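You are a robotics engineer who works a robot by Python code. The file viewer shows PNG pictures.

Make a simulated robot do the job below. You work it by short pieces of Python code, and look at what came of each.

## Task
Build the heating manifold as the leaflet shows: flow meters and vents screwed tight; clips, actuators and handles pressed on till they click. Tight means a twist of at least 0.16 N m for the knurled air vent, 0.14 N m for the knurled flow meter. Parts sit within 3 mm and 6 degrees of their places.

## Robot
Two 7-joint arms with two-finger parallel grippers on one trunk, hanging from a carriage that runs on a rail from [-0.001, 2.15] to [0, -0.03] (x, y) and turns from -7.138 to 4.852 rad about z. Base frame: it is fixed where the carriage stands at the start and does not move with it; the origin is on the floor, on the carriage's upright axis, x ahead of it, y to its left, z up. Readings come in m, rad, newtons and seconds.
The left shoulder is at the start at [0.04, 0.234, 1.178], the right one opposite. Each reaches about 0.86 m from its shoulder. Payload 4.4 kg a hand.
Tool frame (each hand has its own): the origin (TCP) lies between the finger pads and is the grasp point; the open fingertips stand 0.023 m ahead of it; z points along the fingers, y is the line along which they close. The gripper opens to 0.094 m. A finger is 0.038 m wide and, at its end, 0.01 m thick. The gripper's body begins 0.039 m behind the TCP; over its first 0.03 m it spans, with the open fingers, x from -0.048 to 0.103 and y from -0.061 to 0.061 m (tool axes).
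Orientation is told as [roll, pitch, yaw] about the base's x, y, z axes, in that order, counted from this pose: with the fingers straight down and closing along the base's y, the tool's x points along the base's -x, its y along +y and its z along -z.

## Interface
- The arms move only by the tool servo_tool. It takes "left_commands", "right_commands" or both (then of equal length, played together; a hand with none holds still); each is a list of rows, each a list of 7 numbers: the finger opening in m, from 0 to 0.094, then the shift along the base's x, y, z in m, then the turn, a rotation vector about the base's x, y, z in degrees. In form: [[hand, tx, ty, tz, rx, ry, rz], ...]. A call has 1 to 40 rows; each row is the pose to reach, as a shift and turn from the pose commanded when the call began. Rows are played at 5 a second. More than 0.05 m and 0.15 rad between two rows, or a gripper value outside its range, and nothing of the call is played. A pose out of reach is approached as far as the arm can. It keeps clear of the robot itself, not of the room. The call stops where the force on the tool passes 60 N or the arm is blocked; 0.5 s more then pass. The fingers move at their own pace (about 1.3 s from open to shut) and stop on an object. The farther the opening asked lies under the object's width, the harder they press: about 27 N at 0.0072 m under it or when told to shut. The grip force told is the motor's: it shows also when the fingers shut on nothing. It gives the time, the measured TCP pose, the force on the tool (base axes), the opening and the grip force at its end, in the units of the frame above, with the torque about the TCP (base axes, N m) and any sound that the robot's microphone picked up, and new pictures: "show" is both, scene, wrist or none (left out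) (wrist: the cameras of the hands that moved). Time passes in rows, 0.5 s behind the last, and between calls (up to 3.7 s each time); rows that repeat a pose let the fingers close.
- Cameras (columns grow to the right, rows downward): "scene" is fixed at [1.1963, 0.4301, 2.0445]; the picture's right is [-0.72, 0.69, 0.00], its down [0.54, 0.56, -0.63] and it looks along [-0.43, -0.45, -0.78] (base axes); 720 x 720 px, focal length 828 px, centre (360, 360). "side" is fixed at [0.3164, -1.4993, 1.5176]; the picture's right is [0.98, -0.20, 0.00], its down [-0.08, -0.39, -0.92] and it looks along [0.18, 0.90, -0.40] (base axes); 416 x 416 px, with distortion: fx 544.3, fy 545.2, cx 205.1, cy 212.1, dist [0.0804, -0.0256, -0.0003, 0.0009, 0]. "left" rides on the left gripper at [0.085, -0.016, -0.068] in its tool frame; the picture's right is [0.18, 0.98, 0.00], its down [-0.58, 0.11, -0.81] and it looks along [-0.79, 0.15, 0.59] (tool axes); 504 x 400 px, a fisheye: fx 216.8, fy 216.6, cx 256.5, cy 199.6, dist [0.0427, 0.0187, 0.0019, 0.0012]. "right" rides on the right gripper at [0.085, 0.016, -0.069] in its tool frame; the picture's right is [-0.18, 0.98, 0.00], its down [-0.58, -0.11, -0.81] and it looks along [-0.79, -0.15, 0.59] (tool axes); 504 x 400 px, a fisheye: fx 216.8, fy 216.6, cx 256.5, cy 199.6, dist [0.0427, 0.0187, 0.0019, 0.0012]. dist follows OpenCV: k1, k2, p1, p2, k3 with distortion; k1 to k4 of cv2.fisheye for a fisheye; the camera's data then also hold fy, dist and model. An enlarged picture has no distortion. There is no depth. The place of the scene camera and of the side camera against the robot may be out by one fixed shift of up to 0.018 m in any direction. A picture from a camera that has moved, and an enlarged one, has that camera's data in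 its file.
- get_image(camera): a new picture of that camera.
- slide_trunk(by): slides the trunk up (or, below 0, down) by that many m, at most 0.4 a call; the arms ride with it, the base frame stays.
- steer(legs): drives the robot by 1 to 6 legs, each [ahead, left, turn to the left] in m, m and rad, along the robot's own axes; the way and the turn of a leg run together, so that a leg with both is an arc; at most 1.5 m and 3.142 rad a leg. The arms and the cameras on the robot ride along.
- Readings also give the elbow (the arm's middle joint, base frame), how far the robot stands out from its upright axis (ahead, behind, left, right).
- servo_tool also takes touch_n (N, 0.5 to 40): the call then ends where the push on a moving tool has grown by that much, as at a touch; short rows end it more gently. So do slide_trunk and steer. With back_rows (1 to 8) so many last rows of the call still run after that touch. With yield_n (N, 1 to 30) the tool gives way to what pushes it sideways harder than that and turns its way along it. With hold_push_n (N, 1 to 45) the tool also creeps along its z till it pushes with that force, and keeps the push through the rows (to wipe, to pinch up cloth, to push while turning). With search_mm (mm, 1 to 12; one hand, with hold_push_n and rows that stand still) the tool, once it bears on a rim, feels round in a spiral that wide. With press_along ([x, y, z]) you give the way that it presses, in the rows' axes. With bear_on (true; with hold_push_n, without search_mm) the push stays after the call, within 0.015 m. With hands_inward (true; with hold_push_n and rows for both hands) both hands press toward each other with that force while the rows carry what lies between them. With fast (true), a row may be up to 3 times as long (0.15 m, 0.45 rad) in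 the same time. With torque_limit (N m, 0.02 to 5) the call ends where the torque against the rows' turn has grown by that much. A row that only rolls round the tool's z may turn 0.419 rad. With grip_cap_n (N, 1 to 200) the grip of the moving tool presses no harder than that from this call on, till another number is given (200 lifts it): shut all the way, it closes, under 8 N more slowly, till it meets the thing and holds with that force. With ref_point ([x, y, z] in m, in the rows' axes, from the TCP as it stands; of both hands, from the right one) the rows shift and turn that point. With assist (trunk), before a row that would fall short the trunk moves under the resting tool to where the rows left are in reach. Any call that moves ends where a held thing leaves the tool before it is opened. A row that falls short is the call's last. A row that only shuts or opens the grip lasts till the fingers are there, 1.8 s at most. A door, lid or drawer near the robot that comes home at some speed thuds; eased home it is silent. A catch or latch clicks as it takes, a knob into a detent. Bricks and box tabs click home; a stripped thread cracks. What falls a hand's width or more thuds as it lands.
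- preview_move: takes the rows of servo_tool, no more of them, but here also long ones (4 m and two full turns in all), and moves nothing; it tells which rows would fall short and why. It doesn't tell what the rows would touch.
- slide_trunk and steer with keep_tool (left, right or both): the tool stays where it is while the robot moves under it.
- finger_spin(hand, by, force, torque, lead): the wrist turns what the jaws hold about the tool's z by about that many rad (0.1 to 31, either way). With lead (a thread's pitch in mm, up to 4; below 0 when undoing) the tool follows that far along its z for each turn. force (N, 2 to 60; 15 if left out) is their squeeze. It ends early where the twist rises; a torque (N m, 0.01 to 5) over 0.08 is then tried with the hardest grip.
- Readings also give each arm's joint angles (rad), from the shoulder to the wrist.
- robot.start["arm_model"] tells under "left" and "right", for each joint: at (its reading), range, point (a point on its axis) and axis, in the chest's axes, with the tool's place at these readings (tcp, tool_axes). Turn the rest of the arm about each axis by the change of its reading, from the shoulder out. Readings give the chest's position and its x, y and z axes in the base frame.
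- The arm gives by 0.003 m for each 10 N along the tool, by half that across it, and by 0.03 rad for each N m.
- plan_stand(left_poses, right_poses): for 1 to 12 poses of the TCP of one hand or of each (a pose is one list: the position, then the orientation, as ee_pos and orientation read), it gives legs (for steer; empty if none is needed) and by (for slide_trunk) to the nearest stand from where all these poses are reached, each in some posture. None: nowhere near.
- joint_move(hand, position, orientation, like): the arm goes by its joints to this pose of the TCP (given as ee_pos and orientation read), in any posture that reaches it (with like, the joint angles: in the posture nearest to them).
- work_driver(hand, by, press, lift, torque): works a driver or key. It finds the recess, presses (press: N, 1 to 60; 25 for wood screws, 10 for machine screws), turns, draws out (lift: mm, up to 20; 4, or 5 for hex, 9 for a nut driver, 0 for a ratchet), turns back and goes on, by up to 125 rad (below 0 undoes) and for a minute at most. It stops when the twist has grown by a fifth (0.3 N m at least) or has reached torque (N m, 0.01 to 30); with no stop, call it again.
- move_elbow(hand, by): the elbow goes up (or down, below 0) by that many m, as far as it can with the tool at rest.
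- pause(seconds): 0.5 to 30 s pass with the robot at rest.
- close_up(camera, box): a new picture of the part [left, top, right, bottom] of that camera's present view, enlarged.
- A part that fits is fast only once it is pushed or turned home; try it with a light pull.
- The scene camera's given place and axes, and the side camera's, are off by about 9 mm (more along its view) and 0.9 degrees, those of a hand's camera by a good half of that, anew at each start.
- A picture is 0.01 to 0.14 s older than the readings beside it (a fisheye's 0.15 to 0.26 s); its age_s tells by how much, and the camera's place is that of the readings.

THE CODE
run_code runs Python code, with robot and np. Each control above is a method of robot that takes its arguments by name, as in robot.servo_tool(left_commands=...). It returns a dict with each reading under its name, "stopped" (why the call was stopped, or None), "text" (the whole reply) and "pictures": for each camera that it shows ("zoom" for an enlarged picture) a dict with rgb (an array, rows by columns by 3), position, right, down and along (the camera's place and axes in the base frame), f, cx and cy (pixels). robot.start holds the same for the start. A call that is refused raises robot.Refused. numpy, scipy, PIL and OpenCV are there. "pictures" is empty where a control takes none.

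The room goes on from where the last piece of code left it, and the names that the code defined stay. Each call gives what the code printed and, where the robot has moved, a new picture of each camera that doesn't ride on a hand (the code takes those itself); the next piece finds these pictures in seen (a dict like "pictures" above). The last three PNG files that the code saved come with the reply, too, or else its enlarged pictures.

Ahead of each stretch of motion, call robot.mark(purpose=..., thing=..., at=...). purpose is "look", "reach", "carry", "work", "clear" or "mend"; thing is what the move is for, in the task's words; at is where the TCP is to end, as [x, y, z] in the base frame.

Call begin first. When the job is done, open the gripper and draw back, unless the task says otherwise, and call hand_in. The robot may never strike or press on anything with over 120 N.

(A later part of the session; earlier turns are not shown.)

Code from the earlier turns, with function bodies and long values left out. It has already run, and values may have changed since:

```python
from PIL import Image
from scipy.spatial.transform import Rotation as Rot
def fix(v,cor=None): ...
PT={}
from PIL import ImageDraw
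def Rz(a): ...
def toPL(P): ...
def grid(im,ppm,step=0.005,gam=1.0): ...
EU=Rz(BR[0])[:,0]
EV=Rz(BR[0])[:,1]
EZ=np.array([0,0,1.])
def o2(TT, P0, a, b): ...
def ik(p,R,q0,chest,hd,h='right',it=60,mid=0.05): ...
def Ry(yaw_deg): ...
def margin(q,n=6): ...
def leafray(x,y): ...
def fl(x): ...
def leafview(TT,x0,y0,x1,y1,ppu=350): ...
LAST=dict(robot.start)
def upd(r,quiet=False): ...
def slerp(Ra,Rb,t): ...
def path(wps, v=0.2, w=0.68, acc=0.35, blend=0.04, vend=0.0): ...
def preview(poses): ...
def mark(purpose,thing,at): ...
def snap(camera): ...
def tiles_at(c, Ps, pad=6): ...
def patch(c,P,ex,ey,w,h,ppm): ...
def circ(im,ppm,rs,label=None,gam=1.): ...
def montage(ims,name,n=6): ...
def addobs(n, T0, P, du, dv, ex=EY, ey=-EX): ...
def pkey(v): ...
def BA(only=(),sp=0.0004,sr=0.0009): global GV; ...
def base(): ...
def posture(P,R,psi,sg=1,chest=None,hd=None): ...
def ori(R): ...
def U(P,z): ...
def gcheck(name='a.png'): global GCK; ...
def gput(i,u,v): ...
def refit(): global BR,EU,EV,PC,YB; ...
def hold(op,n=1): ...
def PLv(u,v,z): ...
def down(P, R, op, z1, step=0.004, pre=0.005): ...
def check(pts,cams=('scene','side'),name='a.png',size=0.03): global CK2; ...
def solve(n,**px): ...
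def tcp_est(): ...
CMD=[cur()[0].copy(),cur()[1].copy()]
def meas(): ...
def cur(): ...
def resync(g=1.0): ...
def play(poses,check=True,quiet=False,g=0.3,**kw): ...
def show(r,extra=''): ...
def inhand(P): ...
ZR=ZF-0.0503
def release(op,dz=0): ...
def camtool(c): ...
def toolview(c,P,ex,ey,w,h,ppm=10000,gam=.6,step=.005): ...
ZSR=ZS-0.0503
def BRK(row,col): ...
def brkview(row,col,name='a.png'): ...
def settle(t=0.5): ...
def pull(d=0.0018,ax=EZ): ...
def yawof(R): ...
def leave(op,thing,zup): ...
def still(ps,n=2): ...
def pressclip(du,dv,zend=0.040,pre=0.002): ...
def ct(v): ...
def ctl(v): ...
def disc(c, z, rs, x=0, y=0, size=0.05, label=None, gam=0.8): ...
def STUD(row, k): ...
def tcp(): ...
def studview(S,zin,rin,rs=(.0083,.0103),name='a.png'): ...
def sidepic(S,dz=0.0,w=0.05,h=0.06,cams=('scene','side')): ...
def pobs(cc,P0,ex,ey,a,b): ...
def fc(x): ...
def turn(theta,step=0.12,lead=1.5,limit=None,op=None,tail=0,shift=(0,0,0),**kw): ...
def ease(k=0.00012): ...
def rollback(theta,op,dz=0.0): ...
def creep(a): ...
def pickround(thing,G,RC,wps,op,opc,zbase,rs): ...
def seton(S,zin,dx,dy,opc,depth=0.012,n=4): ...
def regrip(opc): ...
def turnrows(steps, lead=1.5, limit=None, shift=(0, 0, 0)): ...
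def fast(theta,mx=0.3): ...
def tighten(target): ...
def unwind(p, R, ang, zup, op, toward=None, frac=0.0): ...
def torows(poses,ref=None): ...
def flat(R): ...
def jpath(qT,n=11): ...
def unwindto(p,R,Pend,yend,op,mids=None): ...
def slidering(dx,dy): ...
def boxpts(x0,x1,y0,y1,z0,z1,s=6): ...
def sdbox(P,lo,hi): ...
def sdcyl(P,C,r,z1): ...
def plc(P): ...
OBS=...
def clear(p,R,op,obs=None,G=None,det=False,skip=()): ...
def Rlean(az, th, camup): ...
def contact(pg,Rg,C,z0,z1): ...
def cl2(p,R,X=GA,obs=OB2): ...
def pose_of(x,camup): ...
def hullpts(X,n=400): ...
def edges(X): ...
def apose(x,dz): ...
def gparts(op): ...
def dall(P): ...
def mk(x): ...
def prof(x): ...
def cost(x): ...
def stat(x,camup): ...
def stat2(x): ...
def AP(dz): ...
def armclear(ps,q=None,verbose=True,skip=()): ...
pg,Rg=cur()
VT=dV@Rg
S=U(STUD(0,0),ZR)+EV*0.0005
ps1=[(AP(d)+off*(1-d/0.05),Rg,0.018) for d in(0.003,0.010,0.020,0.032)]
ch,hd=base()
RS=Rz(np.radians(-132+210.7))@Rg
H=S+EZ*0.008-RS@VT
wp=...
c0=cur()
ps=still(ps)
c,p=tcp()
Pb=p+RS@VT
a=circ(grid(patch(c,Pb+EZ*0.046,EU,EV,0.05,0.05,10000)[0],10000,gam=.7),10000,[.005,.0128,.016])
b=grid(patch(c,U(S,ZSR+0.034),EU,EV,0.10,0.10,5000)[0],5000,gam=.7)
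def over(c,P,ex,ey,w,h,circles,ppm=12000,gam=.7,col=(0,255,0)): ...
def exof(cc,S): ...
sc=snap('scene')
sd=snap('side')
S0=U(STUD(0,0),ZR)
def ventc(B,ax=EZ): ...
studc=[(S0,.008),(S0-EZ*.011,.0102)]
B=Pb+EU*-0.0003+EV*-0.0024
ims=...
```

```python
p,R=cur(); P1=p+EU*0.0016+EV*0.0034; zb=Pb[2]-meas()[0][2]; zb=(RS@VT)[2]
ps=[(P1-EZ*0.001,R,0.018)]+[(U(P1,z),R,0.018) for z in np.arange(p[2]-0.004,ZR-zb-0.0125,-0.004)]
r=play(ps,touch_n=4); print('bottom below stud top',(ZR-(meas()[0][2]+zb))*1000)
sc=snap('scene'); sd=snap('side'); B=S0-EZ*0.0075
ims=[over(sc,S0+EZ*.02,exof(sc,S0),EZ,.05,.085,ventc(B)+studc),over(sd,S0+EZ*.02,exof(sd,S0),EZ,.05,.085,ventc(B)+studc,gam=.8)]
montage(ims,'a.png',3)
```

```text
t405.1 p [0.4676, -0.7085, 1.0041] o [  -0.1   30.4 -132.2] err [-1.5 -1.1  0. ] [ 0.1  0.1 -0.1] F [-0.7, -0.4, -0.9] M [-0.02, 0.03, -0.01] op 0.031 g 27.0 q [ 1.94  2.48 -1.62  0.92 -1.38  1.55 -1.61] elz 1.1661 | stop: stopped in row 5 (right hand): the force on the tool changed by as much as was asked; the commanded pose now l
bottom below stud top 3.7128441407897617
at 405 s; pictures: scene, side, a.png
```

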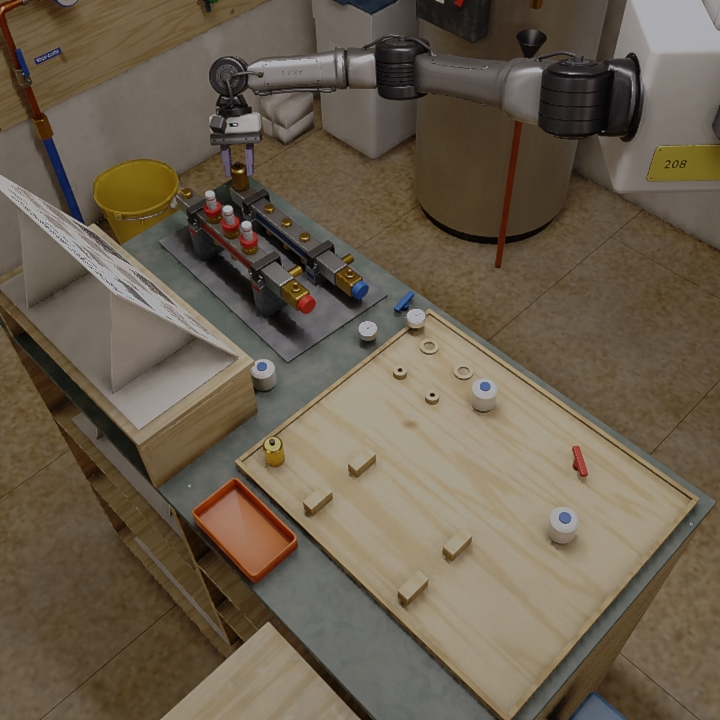

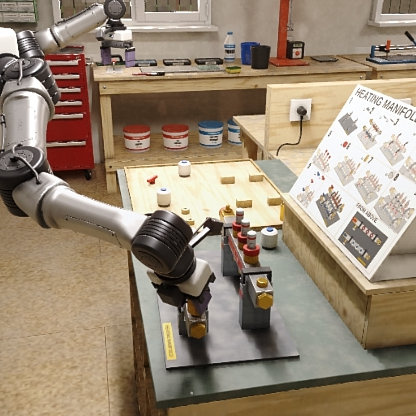

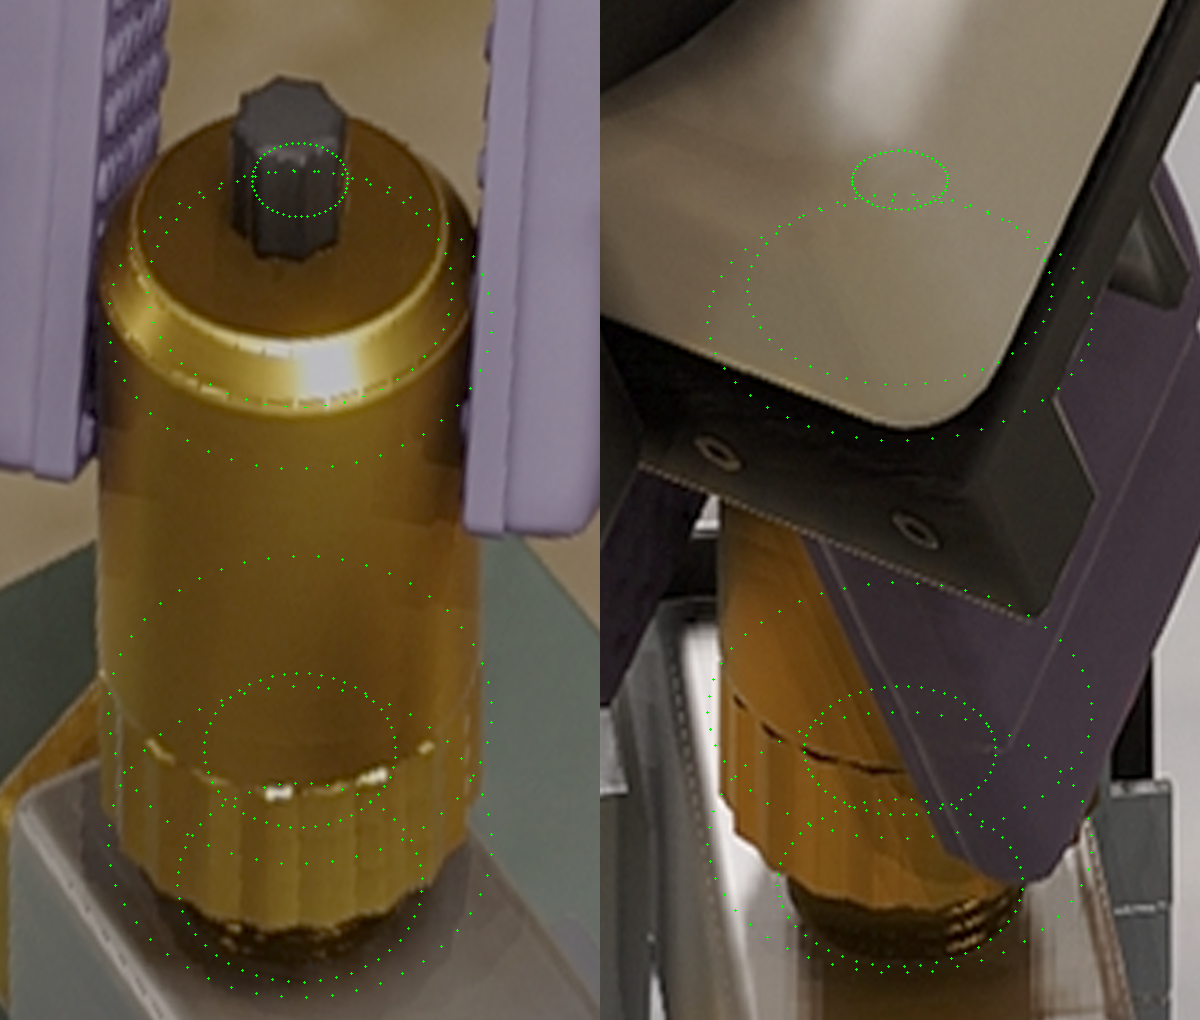

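```python
p,R=cur(); P1=p-EV*0.0005-EU*0.0002
ps=[(P1-EZ*d,R,0.018) for d in (0.0005,0.002,0.004,0.006,0.008)]
r=play(ps,touch_n=8); print('bottom below stud top',(ZR-(meas()[0][2]+zb))*1000)
sc=snap('scene'); sd=snap('side'); B=S0-EZ*0.0075
ims=[over(sc,S0+EZ*.02,exof(sc,S0),EZ,.05,.085,ventc(B)+studc),over(sd,S0+EZ*.02,exof(sd,S0),EZ,.05,.085,ventc(B)+studc,gam=.8)]
montage(ims,'a.png',3)
```

```text
t406.7 p [0.4681, -0.7076, 1.0008] o [   0.1   30.5 -131.9] err [-0.8  0.3  0. ] [ 0.1 -0.2  0.1] F [-1.3, 0.3, 0.6] M [-0.01, -0.07, 0.05] op 0.031 g 26.8 q [ 1.95  2.48 -1.63  0.91 -1.38  1.55 -1.62] elz 1.1636 | stop: stopped in row 5 (right hand): the force on the tool changed by as much as was asked; the commanded pose now l
bottom below stud top 7.012844140789842
at 407 s; pictures: scene, side, a.png
```

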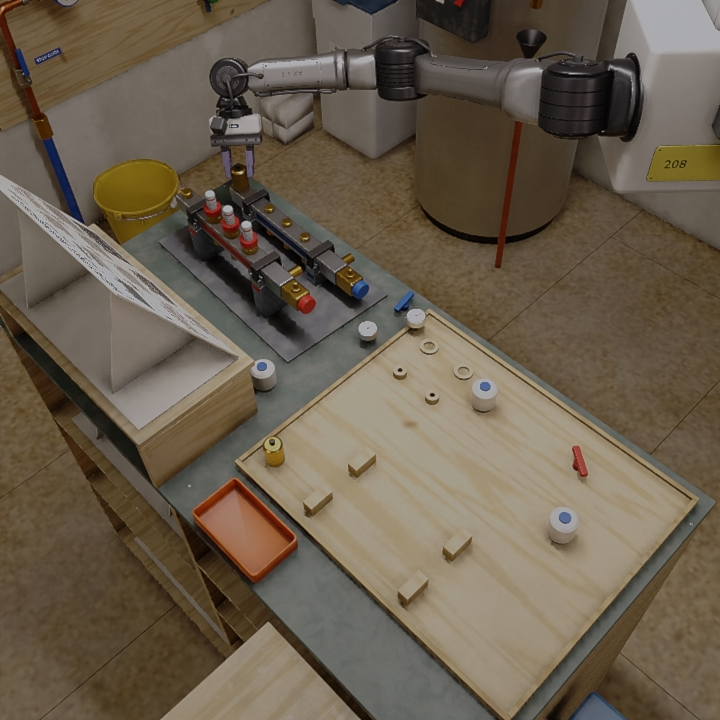

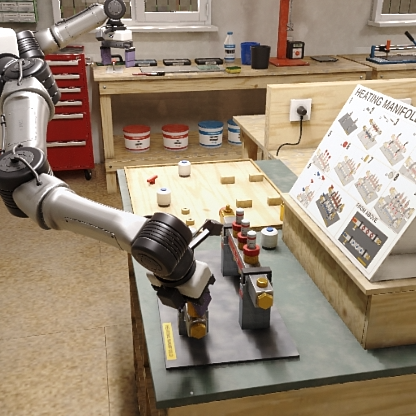

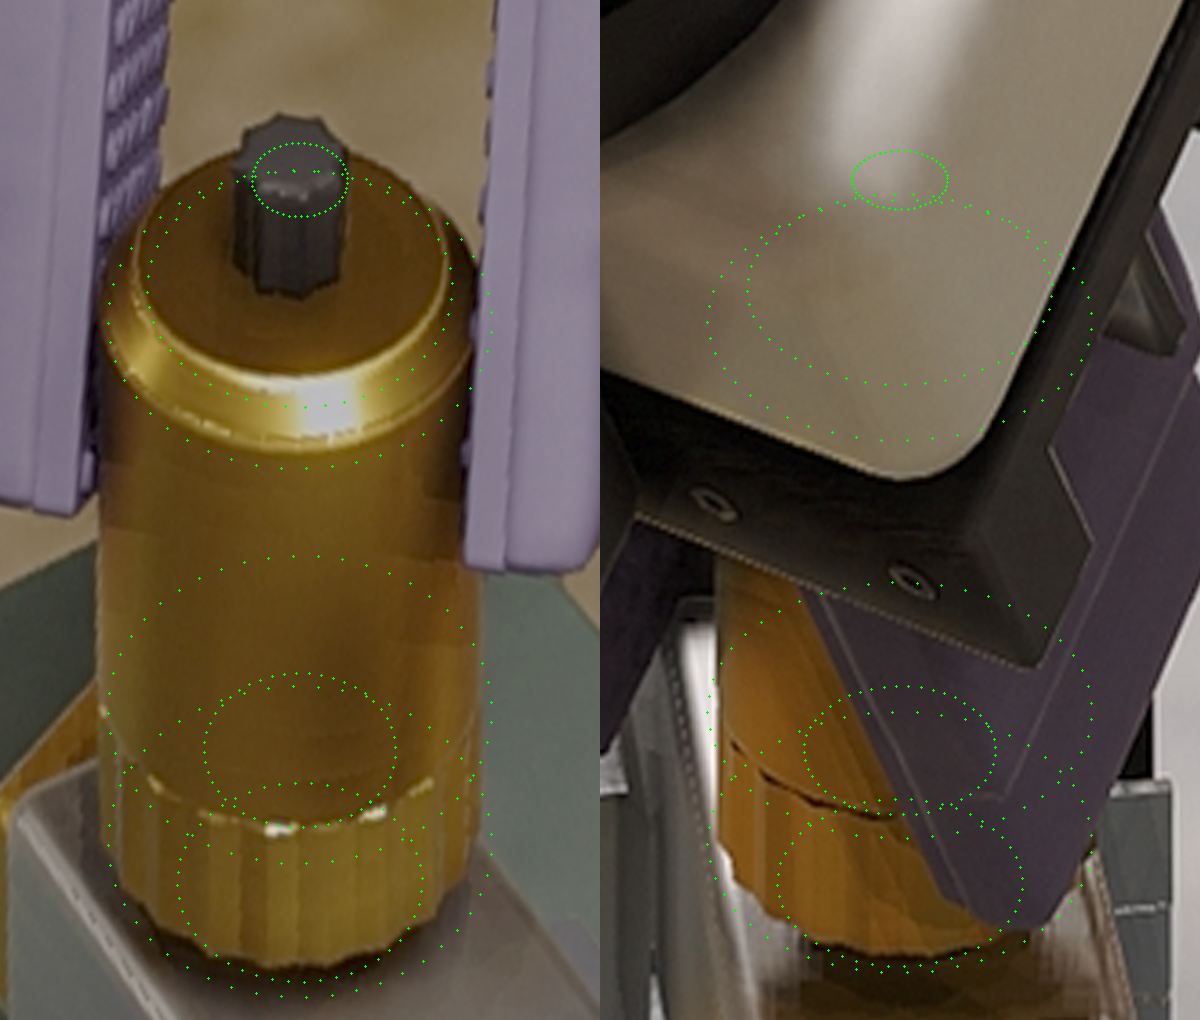

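```python
p,R=cur(); Cv=U(S+EU*0.0005+EV*0.0003,ZR-0.0068+0.0435); t0_=(Cv-p)@R; print(np.round(t0_*1000,1))
y0=-132; y1=-57; zt1=-(Cv[2]-0.996)
ps=[(p,R,0.042)]
n=11
for s in np.linspace(0,1,n+1)[1:]:
    f=s-np.sin(2*np.pi*s)/(2*np.pi)*0.6
    Rf=Rlean(y0+(y1-y0)*f,30.4*(1-f),1); tf=t0_*(1-f)+np.array([0,0,zt1])*f
    ps.append((Cv-Rf@tf,Rf,0.042))
print(np.round(np.degrees(Rot.from_matrix(ps[1][1]@R.T).as_rotvec()),1), np.round(ps[-1][0],4), max(np.linalg.norm(Rot.from_matrix(ps[i+1][1]@ps[i][1].T).as_rotvec()) for i in range(len(ps)-1)))
armclear(ps); print(preview(ps))
```

```text
[12.8 -0.3  7.9]
[-0.9  0.8  3. ] [ 0.4787 -0.6965  0.996 ] 0.20435964539904644
17 fin-ret a151 q7 -1.6 ez 1.16 e0 | 18 fin-ret a152 q7 -1.7 ez 1.17 e0 | 18 fin-ret a153 q7 -1.7 ez 1.17 e0 | 18 fin-rstud a154 q7 -1.8 ez 1.18 e0 | 17 fin-rstud a150 q7 -1.9 ez 1.19 e0 | 17 fin-rstud a144 q7 -2.1 ez 1.19 e0 | 16 fin-rstud a140 q7 -2.2 ez 1.20 e0 | 16 fin-rstud a137 q7 -2.3 ez 1.20 e0 | 15 fin-rstud a131 q7 -2.4 ez 1.20 e0 | 14 fin-rpil a127 q7 -2.5 ez 1.20 e0 | 13 fin-rpil a126 q7 -2.5 ez 1.21 e0 | 12 fin-rpil a126 q7 -2.6 ez 1.21 e0
every row is in reach
at 407 s; pictures: scene, side
```

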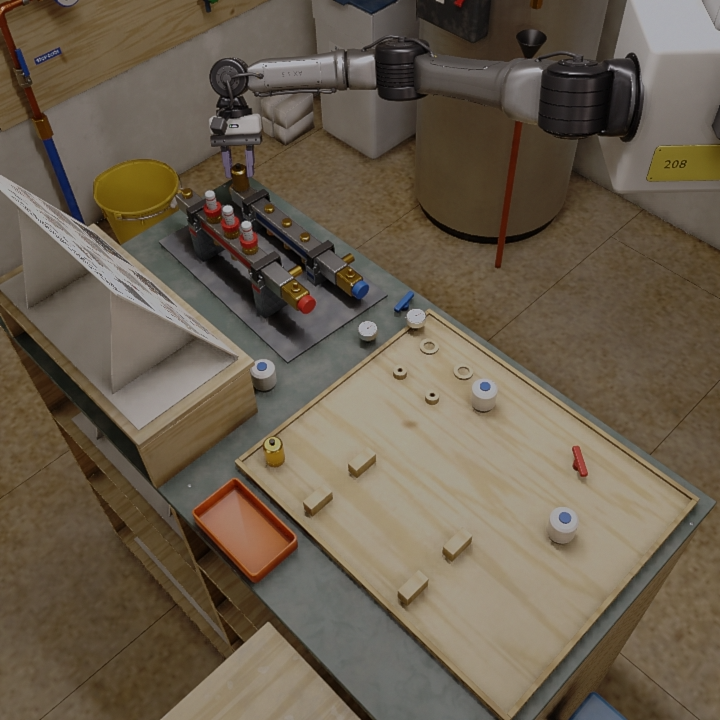

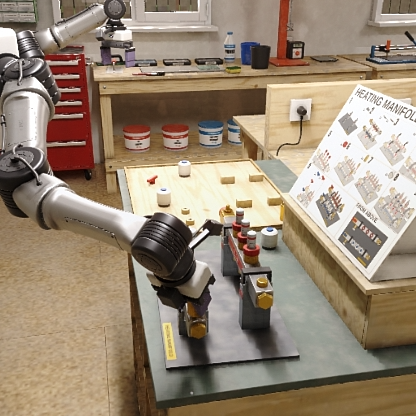

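```python
ps=[(p,R,0.042)]; n=16
for s in np.linspace(0,1,n+1)[1:]:
    f=s-np.sin(2*np.pi*s)/(2*np.pi)*0.55
    Rf=Rlean(y0+(y1-y0)*f,30.4*(1-f),1); tf=t0_*(1-f)+np.array([0,0,zt1])*f
    ps.append((Cv-Rf@tf,Rf,0.042))
mark('reach','air vent',ps[-1][0])
r=play(still(ps,1))
c,p=tcp(); ztop=p[2]-(ZR-0.0068+0.046); print(toPL(p)*1000,ztop,LAST["right joints allow a turn about the tool's z of"])
sc=snap('scene'); sd=snap('side'); B=S0-EZ*0.0068
ims=[disc(c,ztop,[.0127,.016]),over(sc,S0+EZ*.02,exof(sc,S0),EZ,.07,.085,ventc(B),ppm=9000),over(sd,S0+EZ*.02,exof(sd,S0),EZ,.07,.085,ventc(B),gam=.8,ppm=9000)]
montage(ims,'a.png',3)
```

```text
t411.0 p [0.4784, -0.6956, 0.997] o [  0.1  -0.1 -57. ] err [-0.3  0.9  1. ] [-0.1 -0.1 -0. ] F [0.3, 0.2, 0.3] M [0.02, -0.02, 0.02] op 0.0419 g 0.0 q [ 1.77  2.45 -1.79  1.2  -1.68  1.43 -2.57] elz 1.2063 | stop: 
[ -59.96002585 -154.19583196  996.43090966] -0.006569090340924455 [5.934, -0.349]
at 411 s; pictures: scene, side, a.png
```

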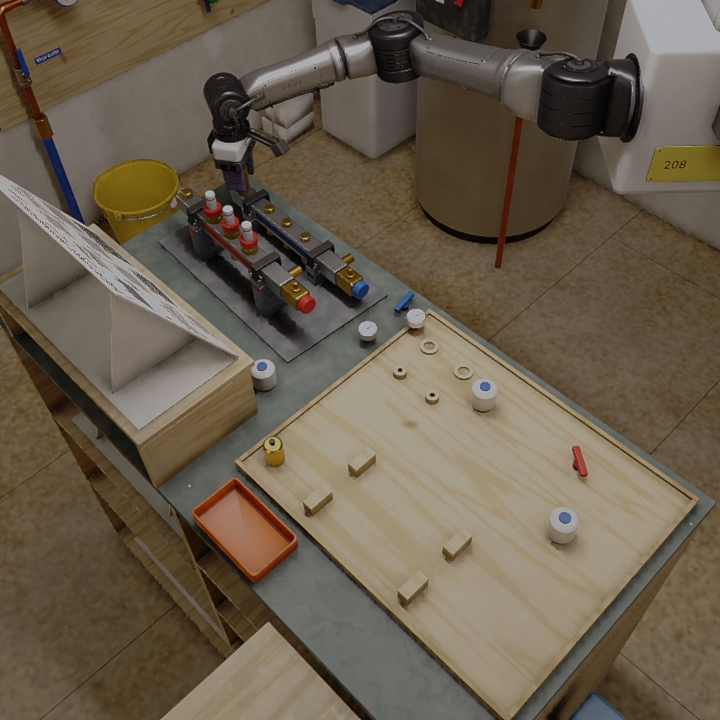

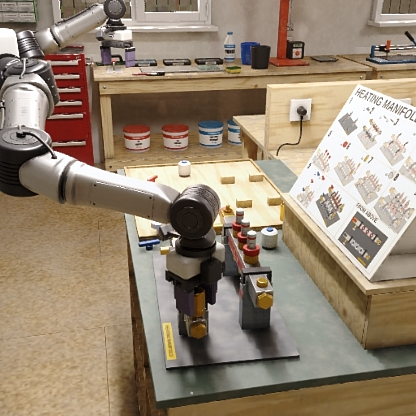

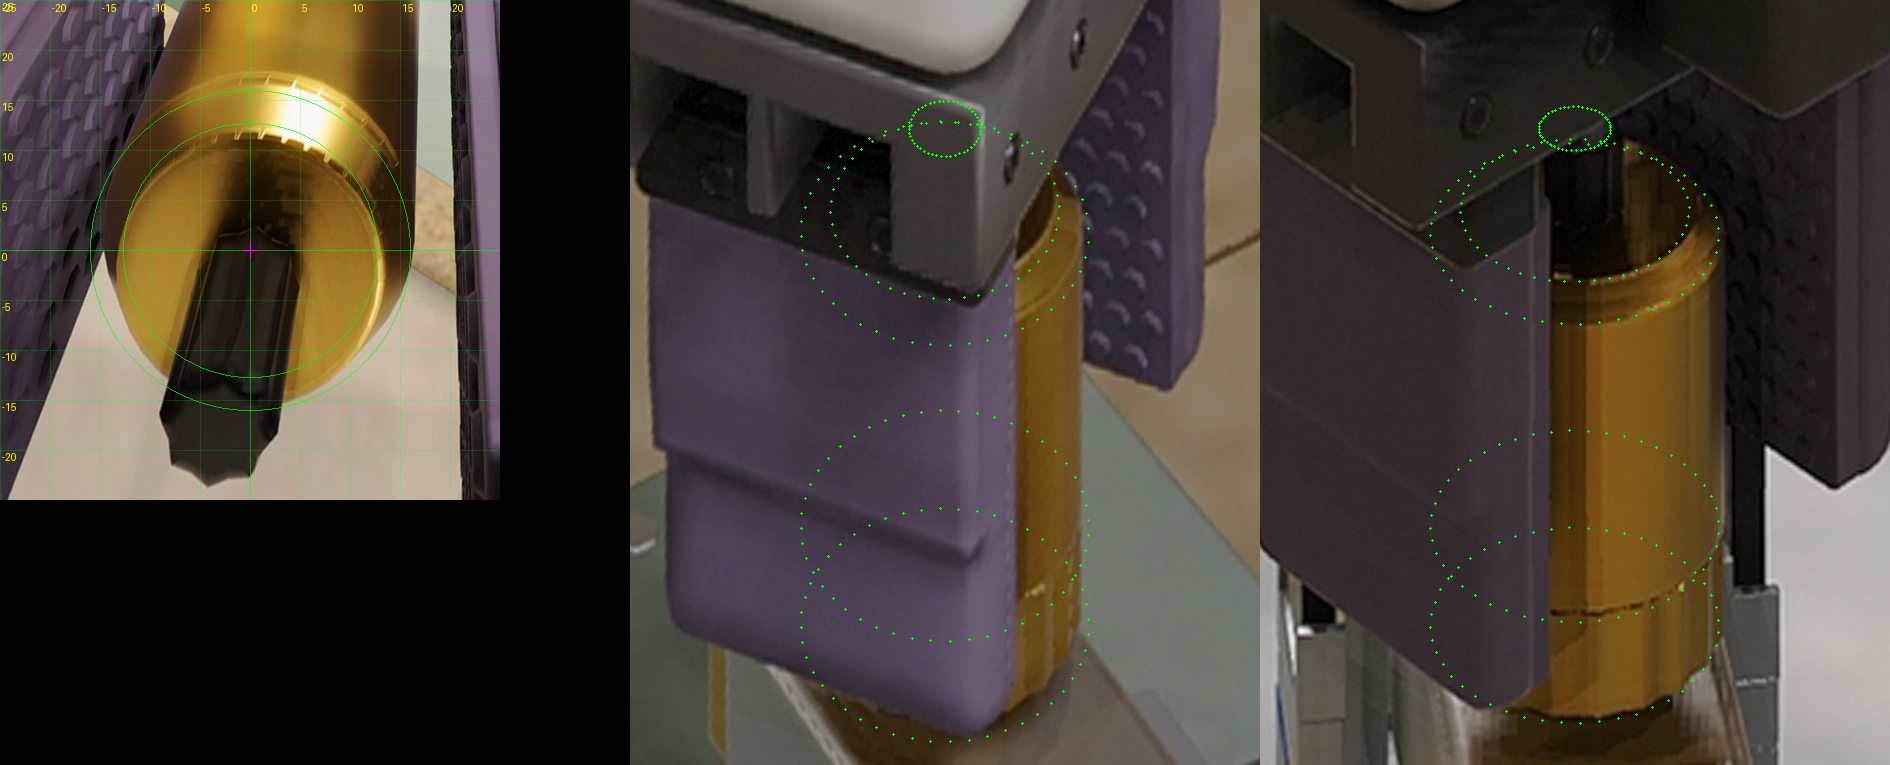

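```python
p,R=cur(); P1=p-R[:,0]*0.0007+R[:,1]*0.0002
mark('work','air vent',P1-EZ*0.0045)
r=play([(P1,R,0.042),(P1,R,0.018)],g=0,check=False)
r,a=turnrows(fast(5.85,0.27),limit=0.15,shift=(0,0,-0.0008)); TOT=a
print(LAST["right joints allow a turn about the tool's z of"])
def ventview(depth,S0):
    sc=snap('scene'); sd=snap('side'); B=S0-EZ*depth
    montage([over(sc,S0+EZ*.02,exof(sc,S0),EZ,.07,.085,ventc(B),ppm=9000),over(sd,S0+EZ*.02,exof(sd,S0),EZ,.07,.085,ventc(B),gam=.8,ppm=9000)],'a.png',3)
ventview(0.0068,S0)
```

```text
t411.9 p [0.4798, -0.6974, 0.9959] o [  0.1  -0.1 -57. ] err [ 0.6 -0.7 -0.4] [-0.  -0.1 -0. ] F [0.5, -0.8, 0.1] M [0.01, -0.03, -0.02] op 0.0313 g 27.3 q [ 1.77  2.44 -1.79  1.2  -1.68  1.43 -2.58] elz 1.2059 | stop: 
t417.0 p [0.4793, -0.6975, 0.9949] o [  0.   -0.1 -32.4] turned 5.85 rad, err [ 0.1 -0.8  0.8] F [-0.5, 0.6, 2.5] M [0.05, -0.02, 0.04] op 0.031 g 26.9 q [ 2.4   2.46 -1.39  1.19 -2.48  1.91  3.01] elz 1.0724 | stop: 
[0.175, -6.283]
at 417 s; pictures: scene, side, a.png
```

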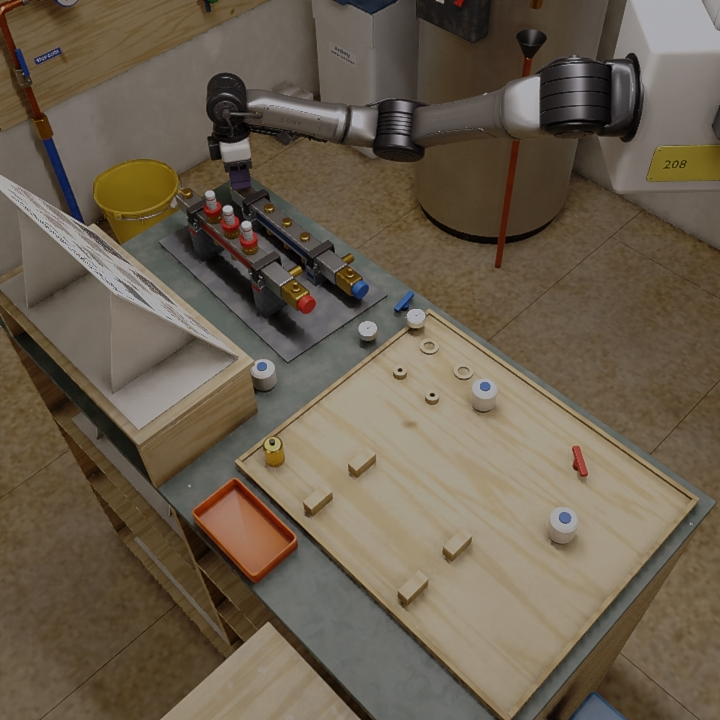

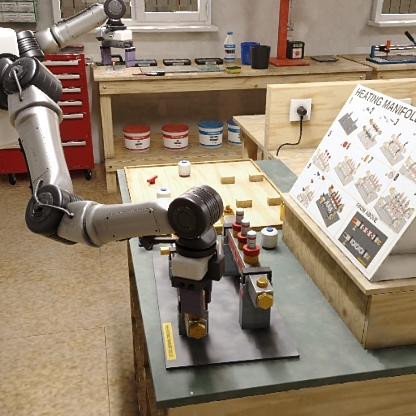

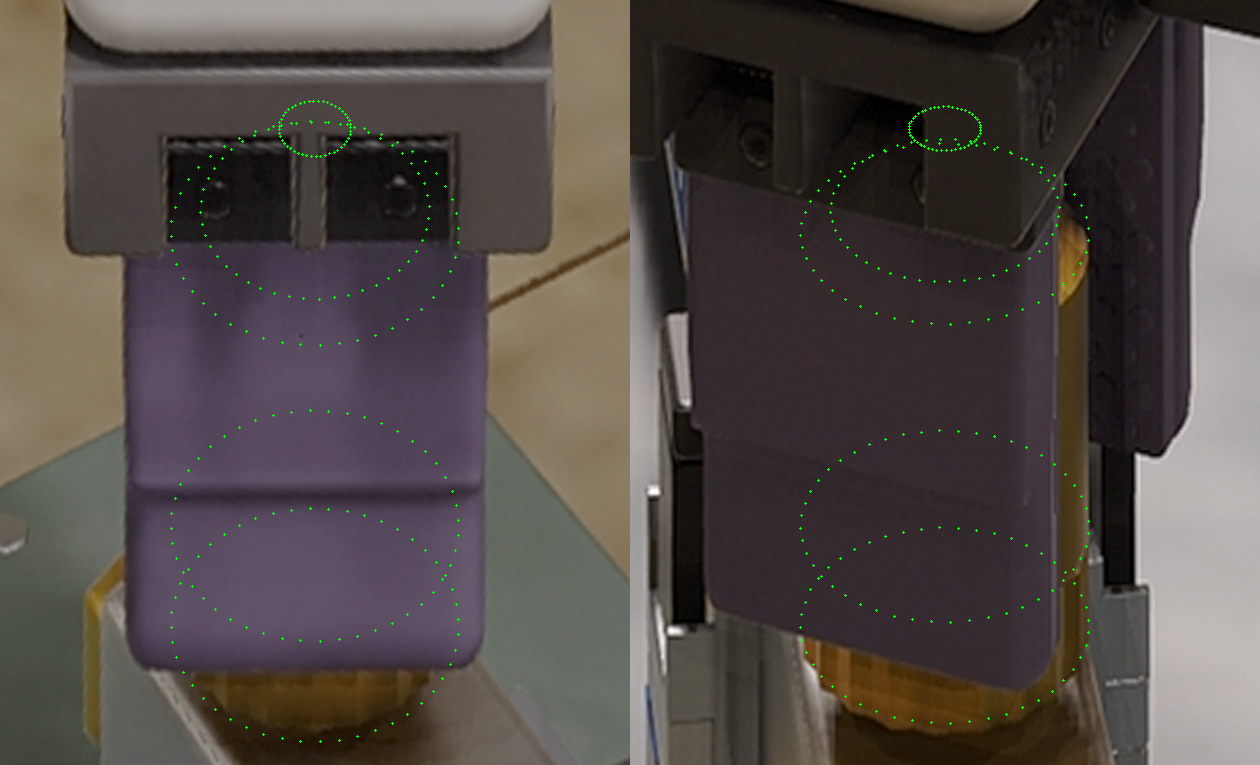

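```python
r=rollback(6.2,0.042,0.0007); print(LAST["right joints allow a turn about the tool's z of"]); regrip(0.018)
r,a=turnrows(fast(6.2,0.27),limit=0.15); TOT+=a; print(TOT,LAST["right joints allow a turn about the tool's z of"]); ventview(0.0068,S0)
```

```text
t421.7 p [0.4786, -0.6958, 0.9938] o [  0.    0.  -36.8] err [-0.6  0.9 -1. ] F [-0.5, -0.9, -1.1] M [0.01, 0.01, 0.0] op 0.0422 g 0.0 q [ 1.8   2.45 -1.78  1.2  -1.71  1.45 -2.93] elz 1.2015 | stop: 
[6.283, 0.0]
regrip op 0.0315 g 26.8 F [0.3, 0.3, -0.9]
t427.7 p [0.4795, -0.6972, 0.9926] o [  0.1   0.1 -32.3] turned 6.20 rad, err [ 0.3 -0.5 -0.7] F [-0.5, 0.7, 1.5] M [-0.01, -0.04, 0.0] op 0.0313 g 26.6 q [ 2.39  2.46 -1.4   1.19 -2.46  1.89  3.02] elz 1.0736 | stop: 
12.049999999999994 [0.175, -6.283]
at 428 s; pictures: scene, side, a.png
```

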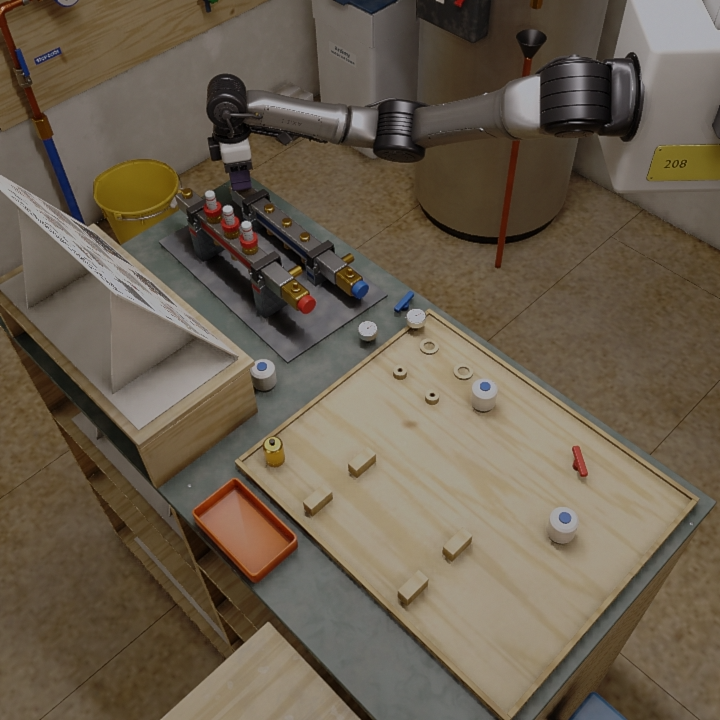

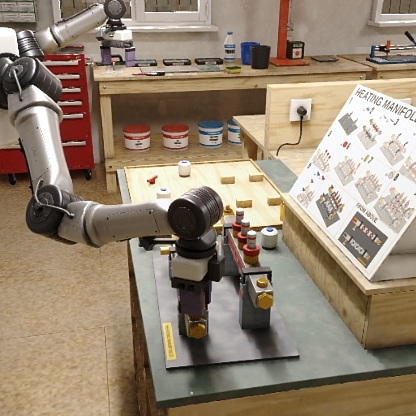

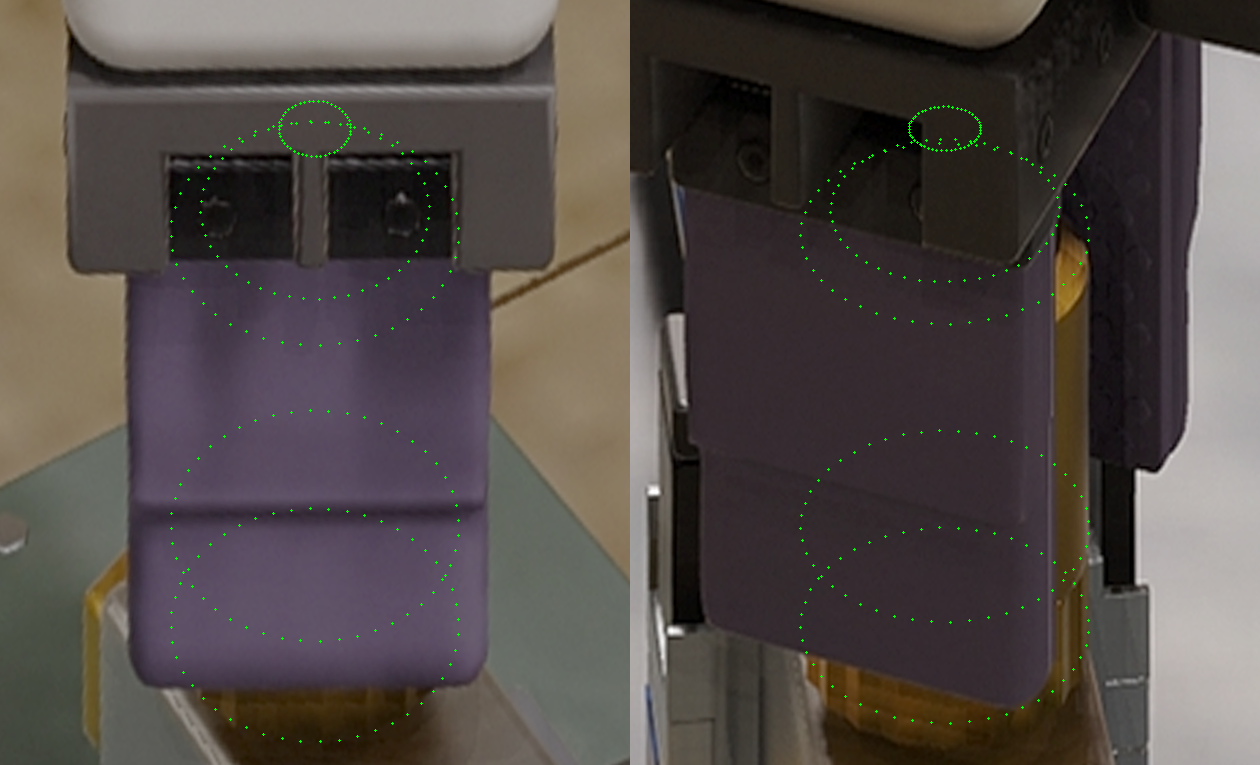

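```python
r=rollback(6.2,0.042,0.0007); regrip(0.018)
r,a=turnrows([0.15]+[0.3]*14+[0.2,0.15]+[0.1]*15,limit=0.15); TOT+=a; print(TOT,LAST["right joints allow a turn about the tool's z of"]); ventview(0.011,S0)
```

```text
t432.6 p [0.48, -0.6975, 0.9927] o [  0.2   0.  -37. ] err [ 0.8 -0.8 -1.3] F [-0.7, 0.1, -0.3] M [0.06, -0.04, 0.01] op 0.0421 g 0.1 q [ 1.79  2.45 -1.79  1.19 -1.7   1.43 -2.93] elz 1.2005 | stop: 
regrip op 0.0315 g 27.3 F [0.8, -0.1, 0.0]
t440.1 p [0.4786, -0.6969, 0.9924] o [  0.1  -0.1 -32.1] turned 6.20 rad, err [-0.6 -0.2 -0.1] F [0.6, 0.8, 0.7] M [0.01, -0.01, 0.01] op 0.0315 g 27.0 q [ 2.38  2.46 -1.4   1.19 -2.45  1.89  3.02] elz 1.0747 | stop: 
18.249999999999986 [0.175, -6.283]
at 440 s; pictures: scene, side, a.png
```

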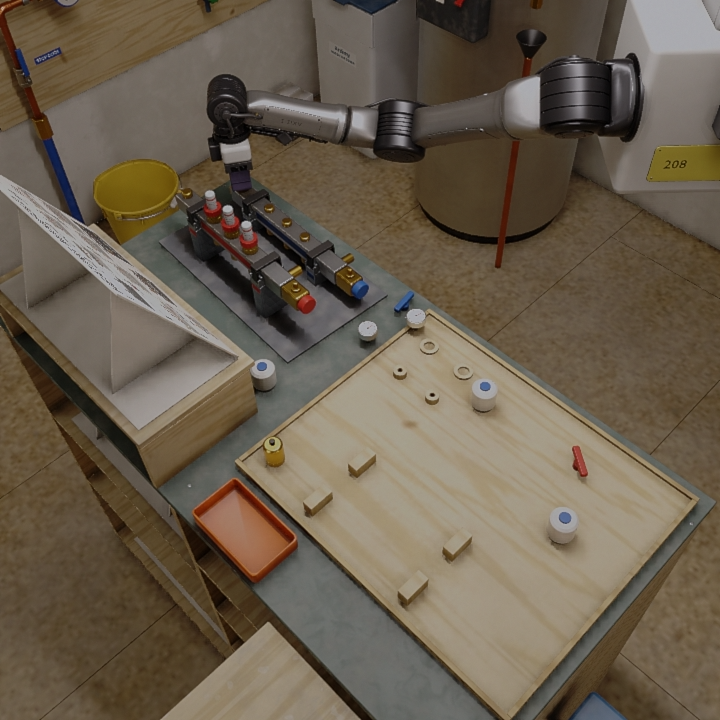

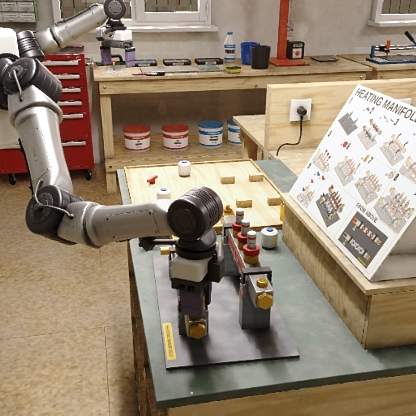

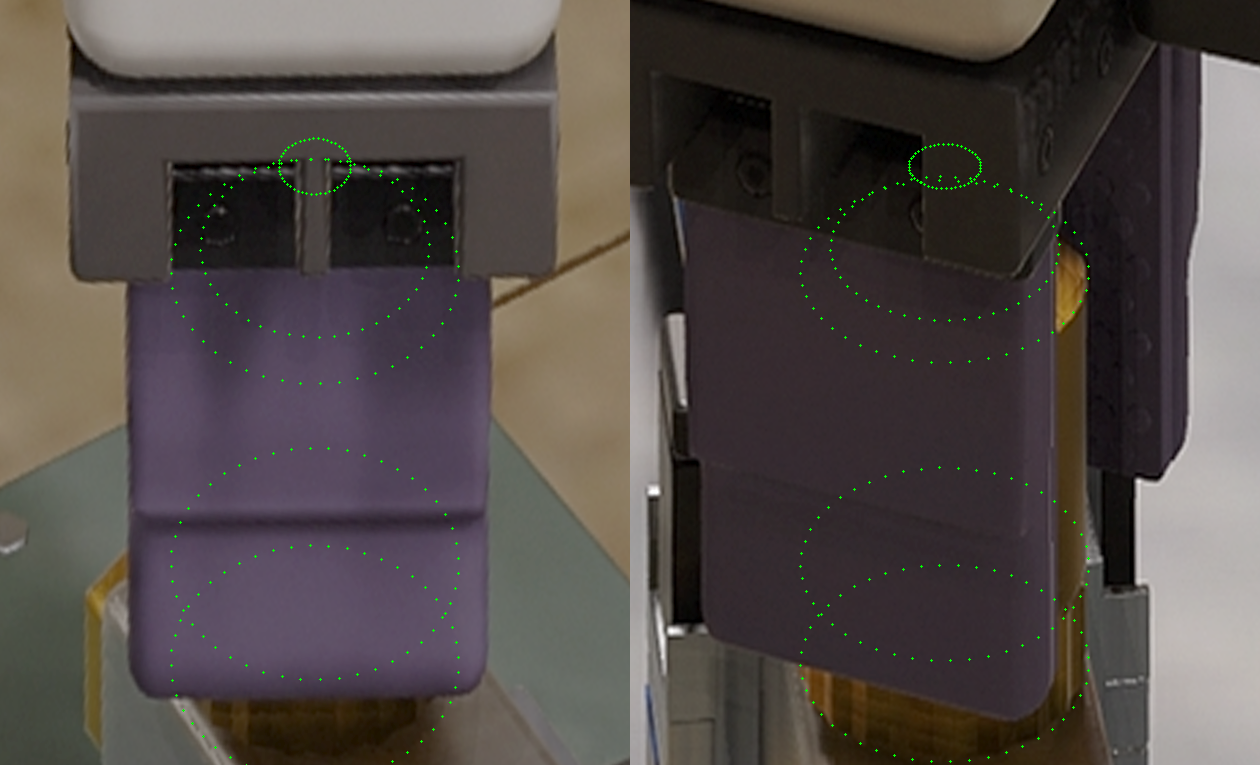

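```python
r=rollback(6.0,0.042,0.0003); regrip(0.018)
r,a=turnrows([0.08]*36,limit=0.15); TOT+=a; print(TOT)
```

```text
t444.8 p [0.4789, -0.6974, 0.9929] o [  0.    0.1 -48.2] err [-0.3 -0.7  0.1] F [0.0, -0.4, -0.1] M [0.03, -0.03, -0.01] op 0.0427 g 0.0 q [ 1.79  2.45 -1.79  1.19 -1.7   1.44 -2.74] elz 1.1981 | stop: 
regrip op 0.0312 g 26.8 F [0.6, -0.3, -0.2]
t447.3 p [0.4776, -0.6969, 0.9921] o [  0.1   0.  -65.5] turned 0.30 rad, err [-0.8 -0.1 -0.3] F [-0.5, -0.9, 0.2] M [0.02, -0.01, -0.17] op 0.0311 g 27.5 q [ 1.82  2.45 -1.78  1.18 -1.73  1.45 -2.44] elz 1.1983 | stop: stopped in row 5 (right hand): the torque grew by the amount asked; the commanded pose is now the measured one
18.548999999999985
at 447 s; pictures: scene, side
```

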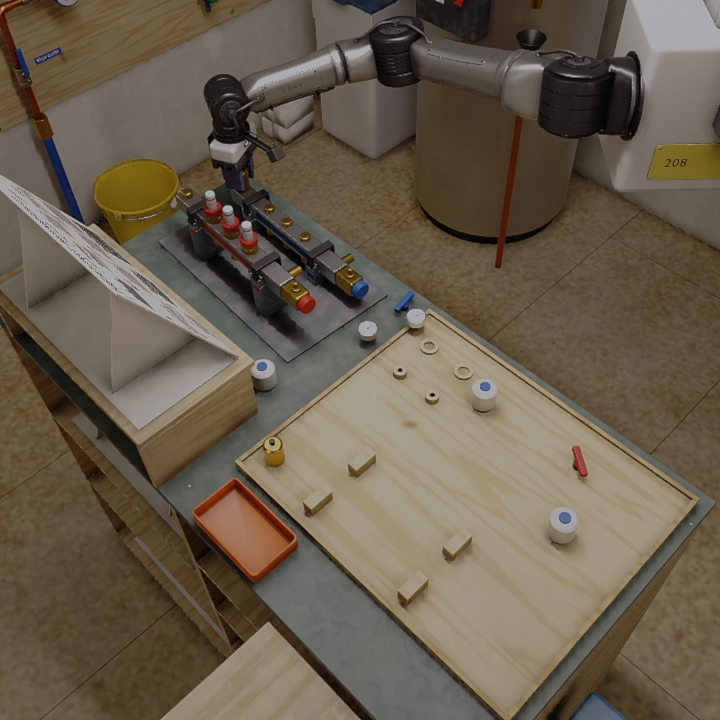

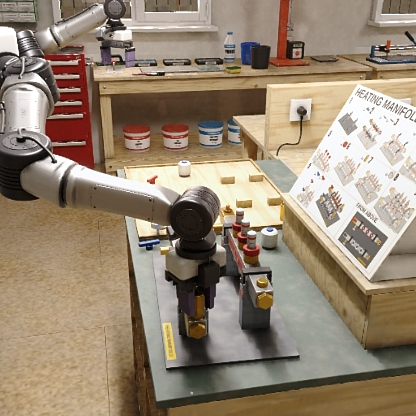

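```python
r,a=turnrows([0.03]*7); m=r['right_wrist_torque'][2]
if m<0.22 and not r.get('heard'): m=tighten(0.23)
r=settle(); print(m,r['right_wrist_torque'],r.get('heard'))
```

```text
t448.9 p [0.4786, -0.6972, 0.9929] o [  0.1  -0.1 -76.5] turned 0.21 rad, err [ 0.2 -0.4  0.5] F [0.0, 0.8, 0.1] M [-0.02, -0.06, 0.3] op 0.0311 g 27.2 q [ 1.82  2.45 -1.78  1.18 -1.72  1.45 -2.25] elz 1.1983 | stop: 
0.3 [0.0, -0.04, 0.31] None
at 449 s; pictures: scene, side
```

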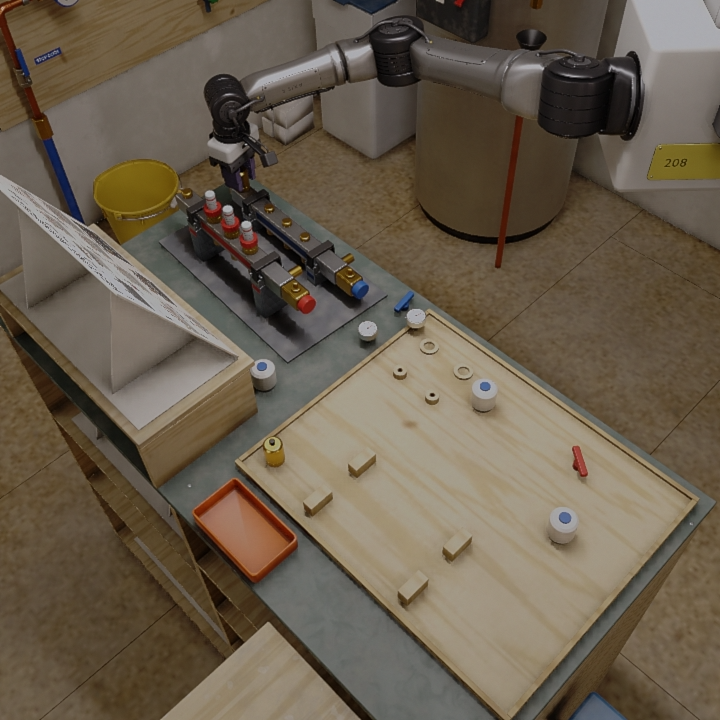

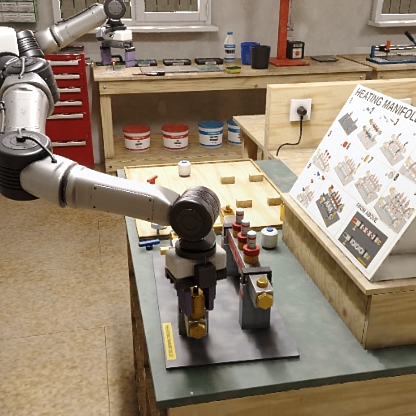

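```python
p,R=leave(0.044,'air vent',1.07)
OBS['v0']=lambda P:np.minimum(sdcyl(P,STUD(0,0),.016,0.999),sdcyl(P,STUD(0,0),.006,1.008))
check({'vB':(PT['vB']-EZ*0.009,[.0127,.016])},size=0.05)
VBp=PT['vB']; G2=U(VBp,0.9262); RC=Ry(-90)
wps=[(U(p,1.075),R,0.044,.03),([0.53,-0.42,1.085],RC,0.046,.08),([0.70,-0.235,1.05],RC,0.048,.06),(U(VBp,0.995),RC,0.048,.035)]
ps=path(wps+[(G2,RC,0.048)]); print(len(ps)); armclear(ps); print(preview(ps))
```

```text
24
6 fin-v0 a112 q7 -2.2 ez 1.20 e0 | 6 fin-v0 a133 q7 -2.2 ez 1.21 e0 | 28 fin-v0 a164 q7 -2.2 ez 1.23 e0 | 46 fin-v0 a169 q7 -2.1 ez 1.24 e0 | 61 fin-v0 a161 q7 -1.9 ez 1.24 e0 | 57 fin-fm a159 q7 -1.8 ez 1.24 e0 | 55 fin-fm a157 q7 -1.6 ez 1.23 e0 | 53 fin-fm a156 q7 -1.5 ez 1.23 e0 | 45 fin-fm a155 q7 -1.3 ez 1.23 e0 | 50 fin-fpil a158 q7 -1.2 ez 1.23 e0 | 46 fin-spin a163 q7 -1.1 ez 1.23 e0 | 32 fin-spin a169 q7 -1.0 ez 1.23 e0 | 27 fin-spin a171 q7 -0.9 ez 1.23 e0 | 39 fin-flow a169 q7 -0.9 ez 1.24 e0 | 42 fin-flow a168 q7 -0.8 ez 1.24 e0 | 61 fin-flow a151 q7 -0.8 ez 1.25 e0 | 50 fin-lid a120 q7 -0.8 ez 1.26 e0 | 50 dar-leaf a84 q7 -0.9 ez 1.26 e0 | 56 dar-leaf a58 q7 -0.9 ez 1.27 e0 | 53 dar-lid a54 q7 -1.0 ez 1.27 e0 | 47 dar-lid a51 q7 -1.1 ez 1.26 e0 | 45 fin-table a50 q7 -1.1 ez 1.25 e0 | 30 fin-table a51 q7 -1.2 ez 1.24 e0 | 25 fin-table a51 q7 -1.2 ez 1.24 e0
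every row is in reach
at 450 s; pictures: scene, side, a.png
```

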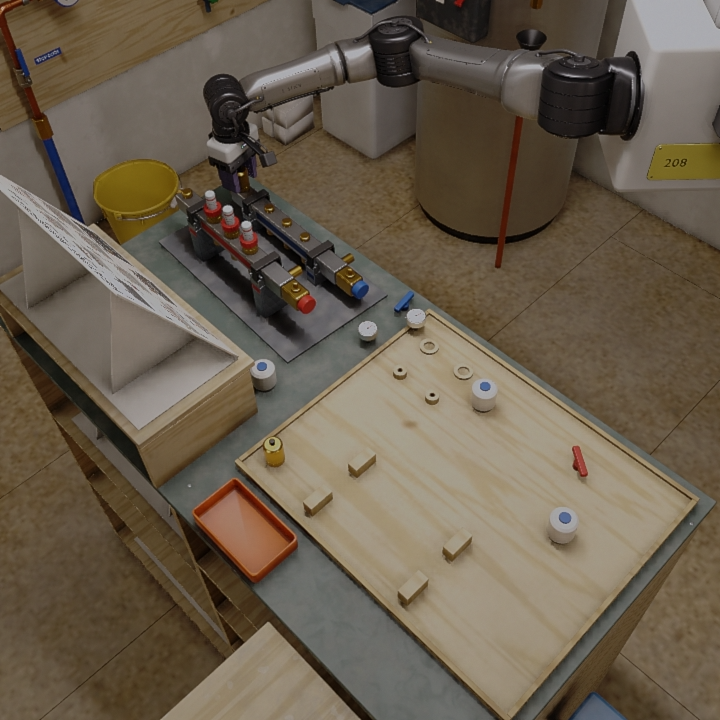

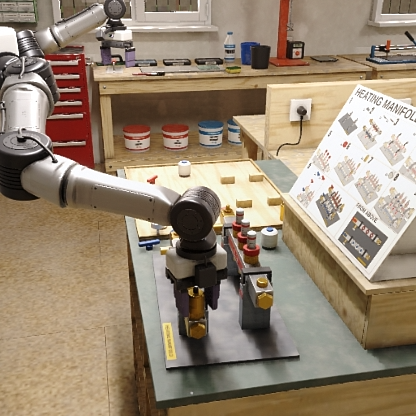

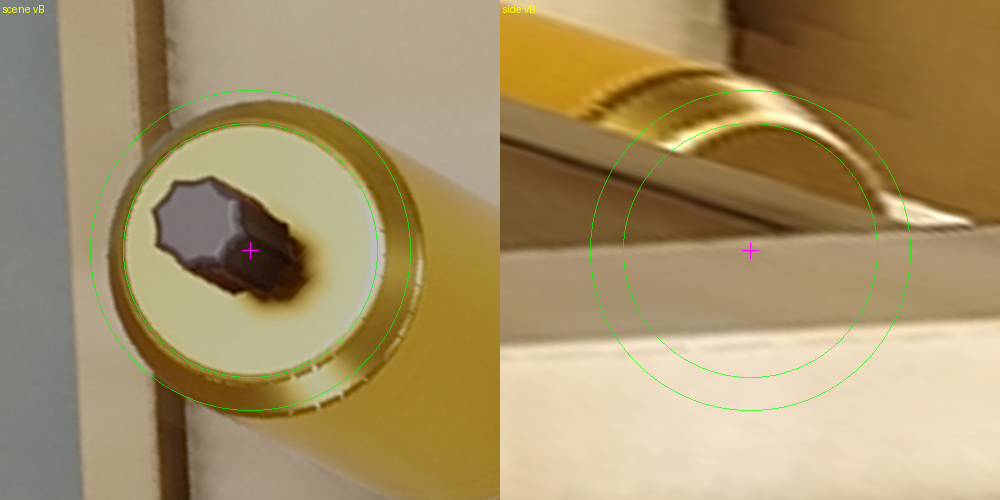

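```python
mark('reach','air vent',G2)
r=play(ps+[(G2,RC,0.018)]*2)
c,p=tcp(); ZIN=p[2]-0.8872; print(ZIN)
montage([disc(c,ZIN-0.046,[.0127,.016]),disc(c,ZIN-0.011,[.016])],'a.png',2)
```

```text
t456.2 p [0.8257, -0.2055, 0.926] o [  0.1  -0.1 -89.3] err [ 0.8 -0.9 -0.2] [-0.1 -0.1  0.7] F [0.0, 0.6, 0.5] M [0.03, 0.0, -0.03] op 0.0313 g 26.8 q [ 1.4   1.21 -2.    0.9  -1.22  1.08 -1.18] elz 1.2318 | stop: 
    >> {'left_mean force': [-0.01, -0.14, 0.01], 'right_mean force': [-0.4, 0.27, 0.96]}
0.03876188665902891
at 456 s; pictures: scene, side, a.png
```

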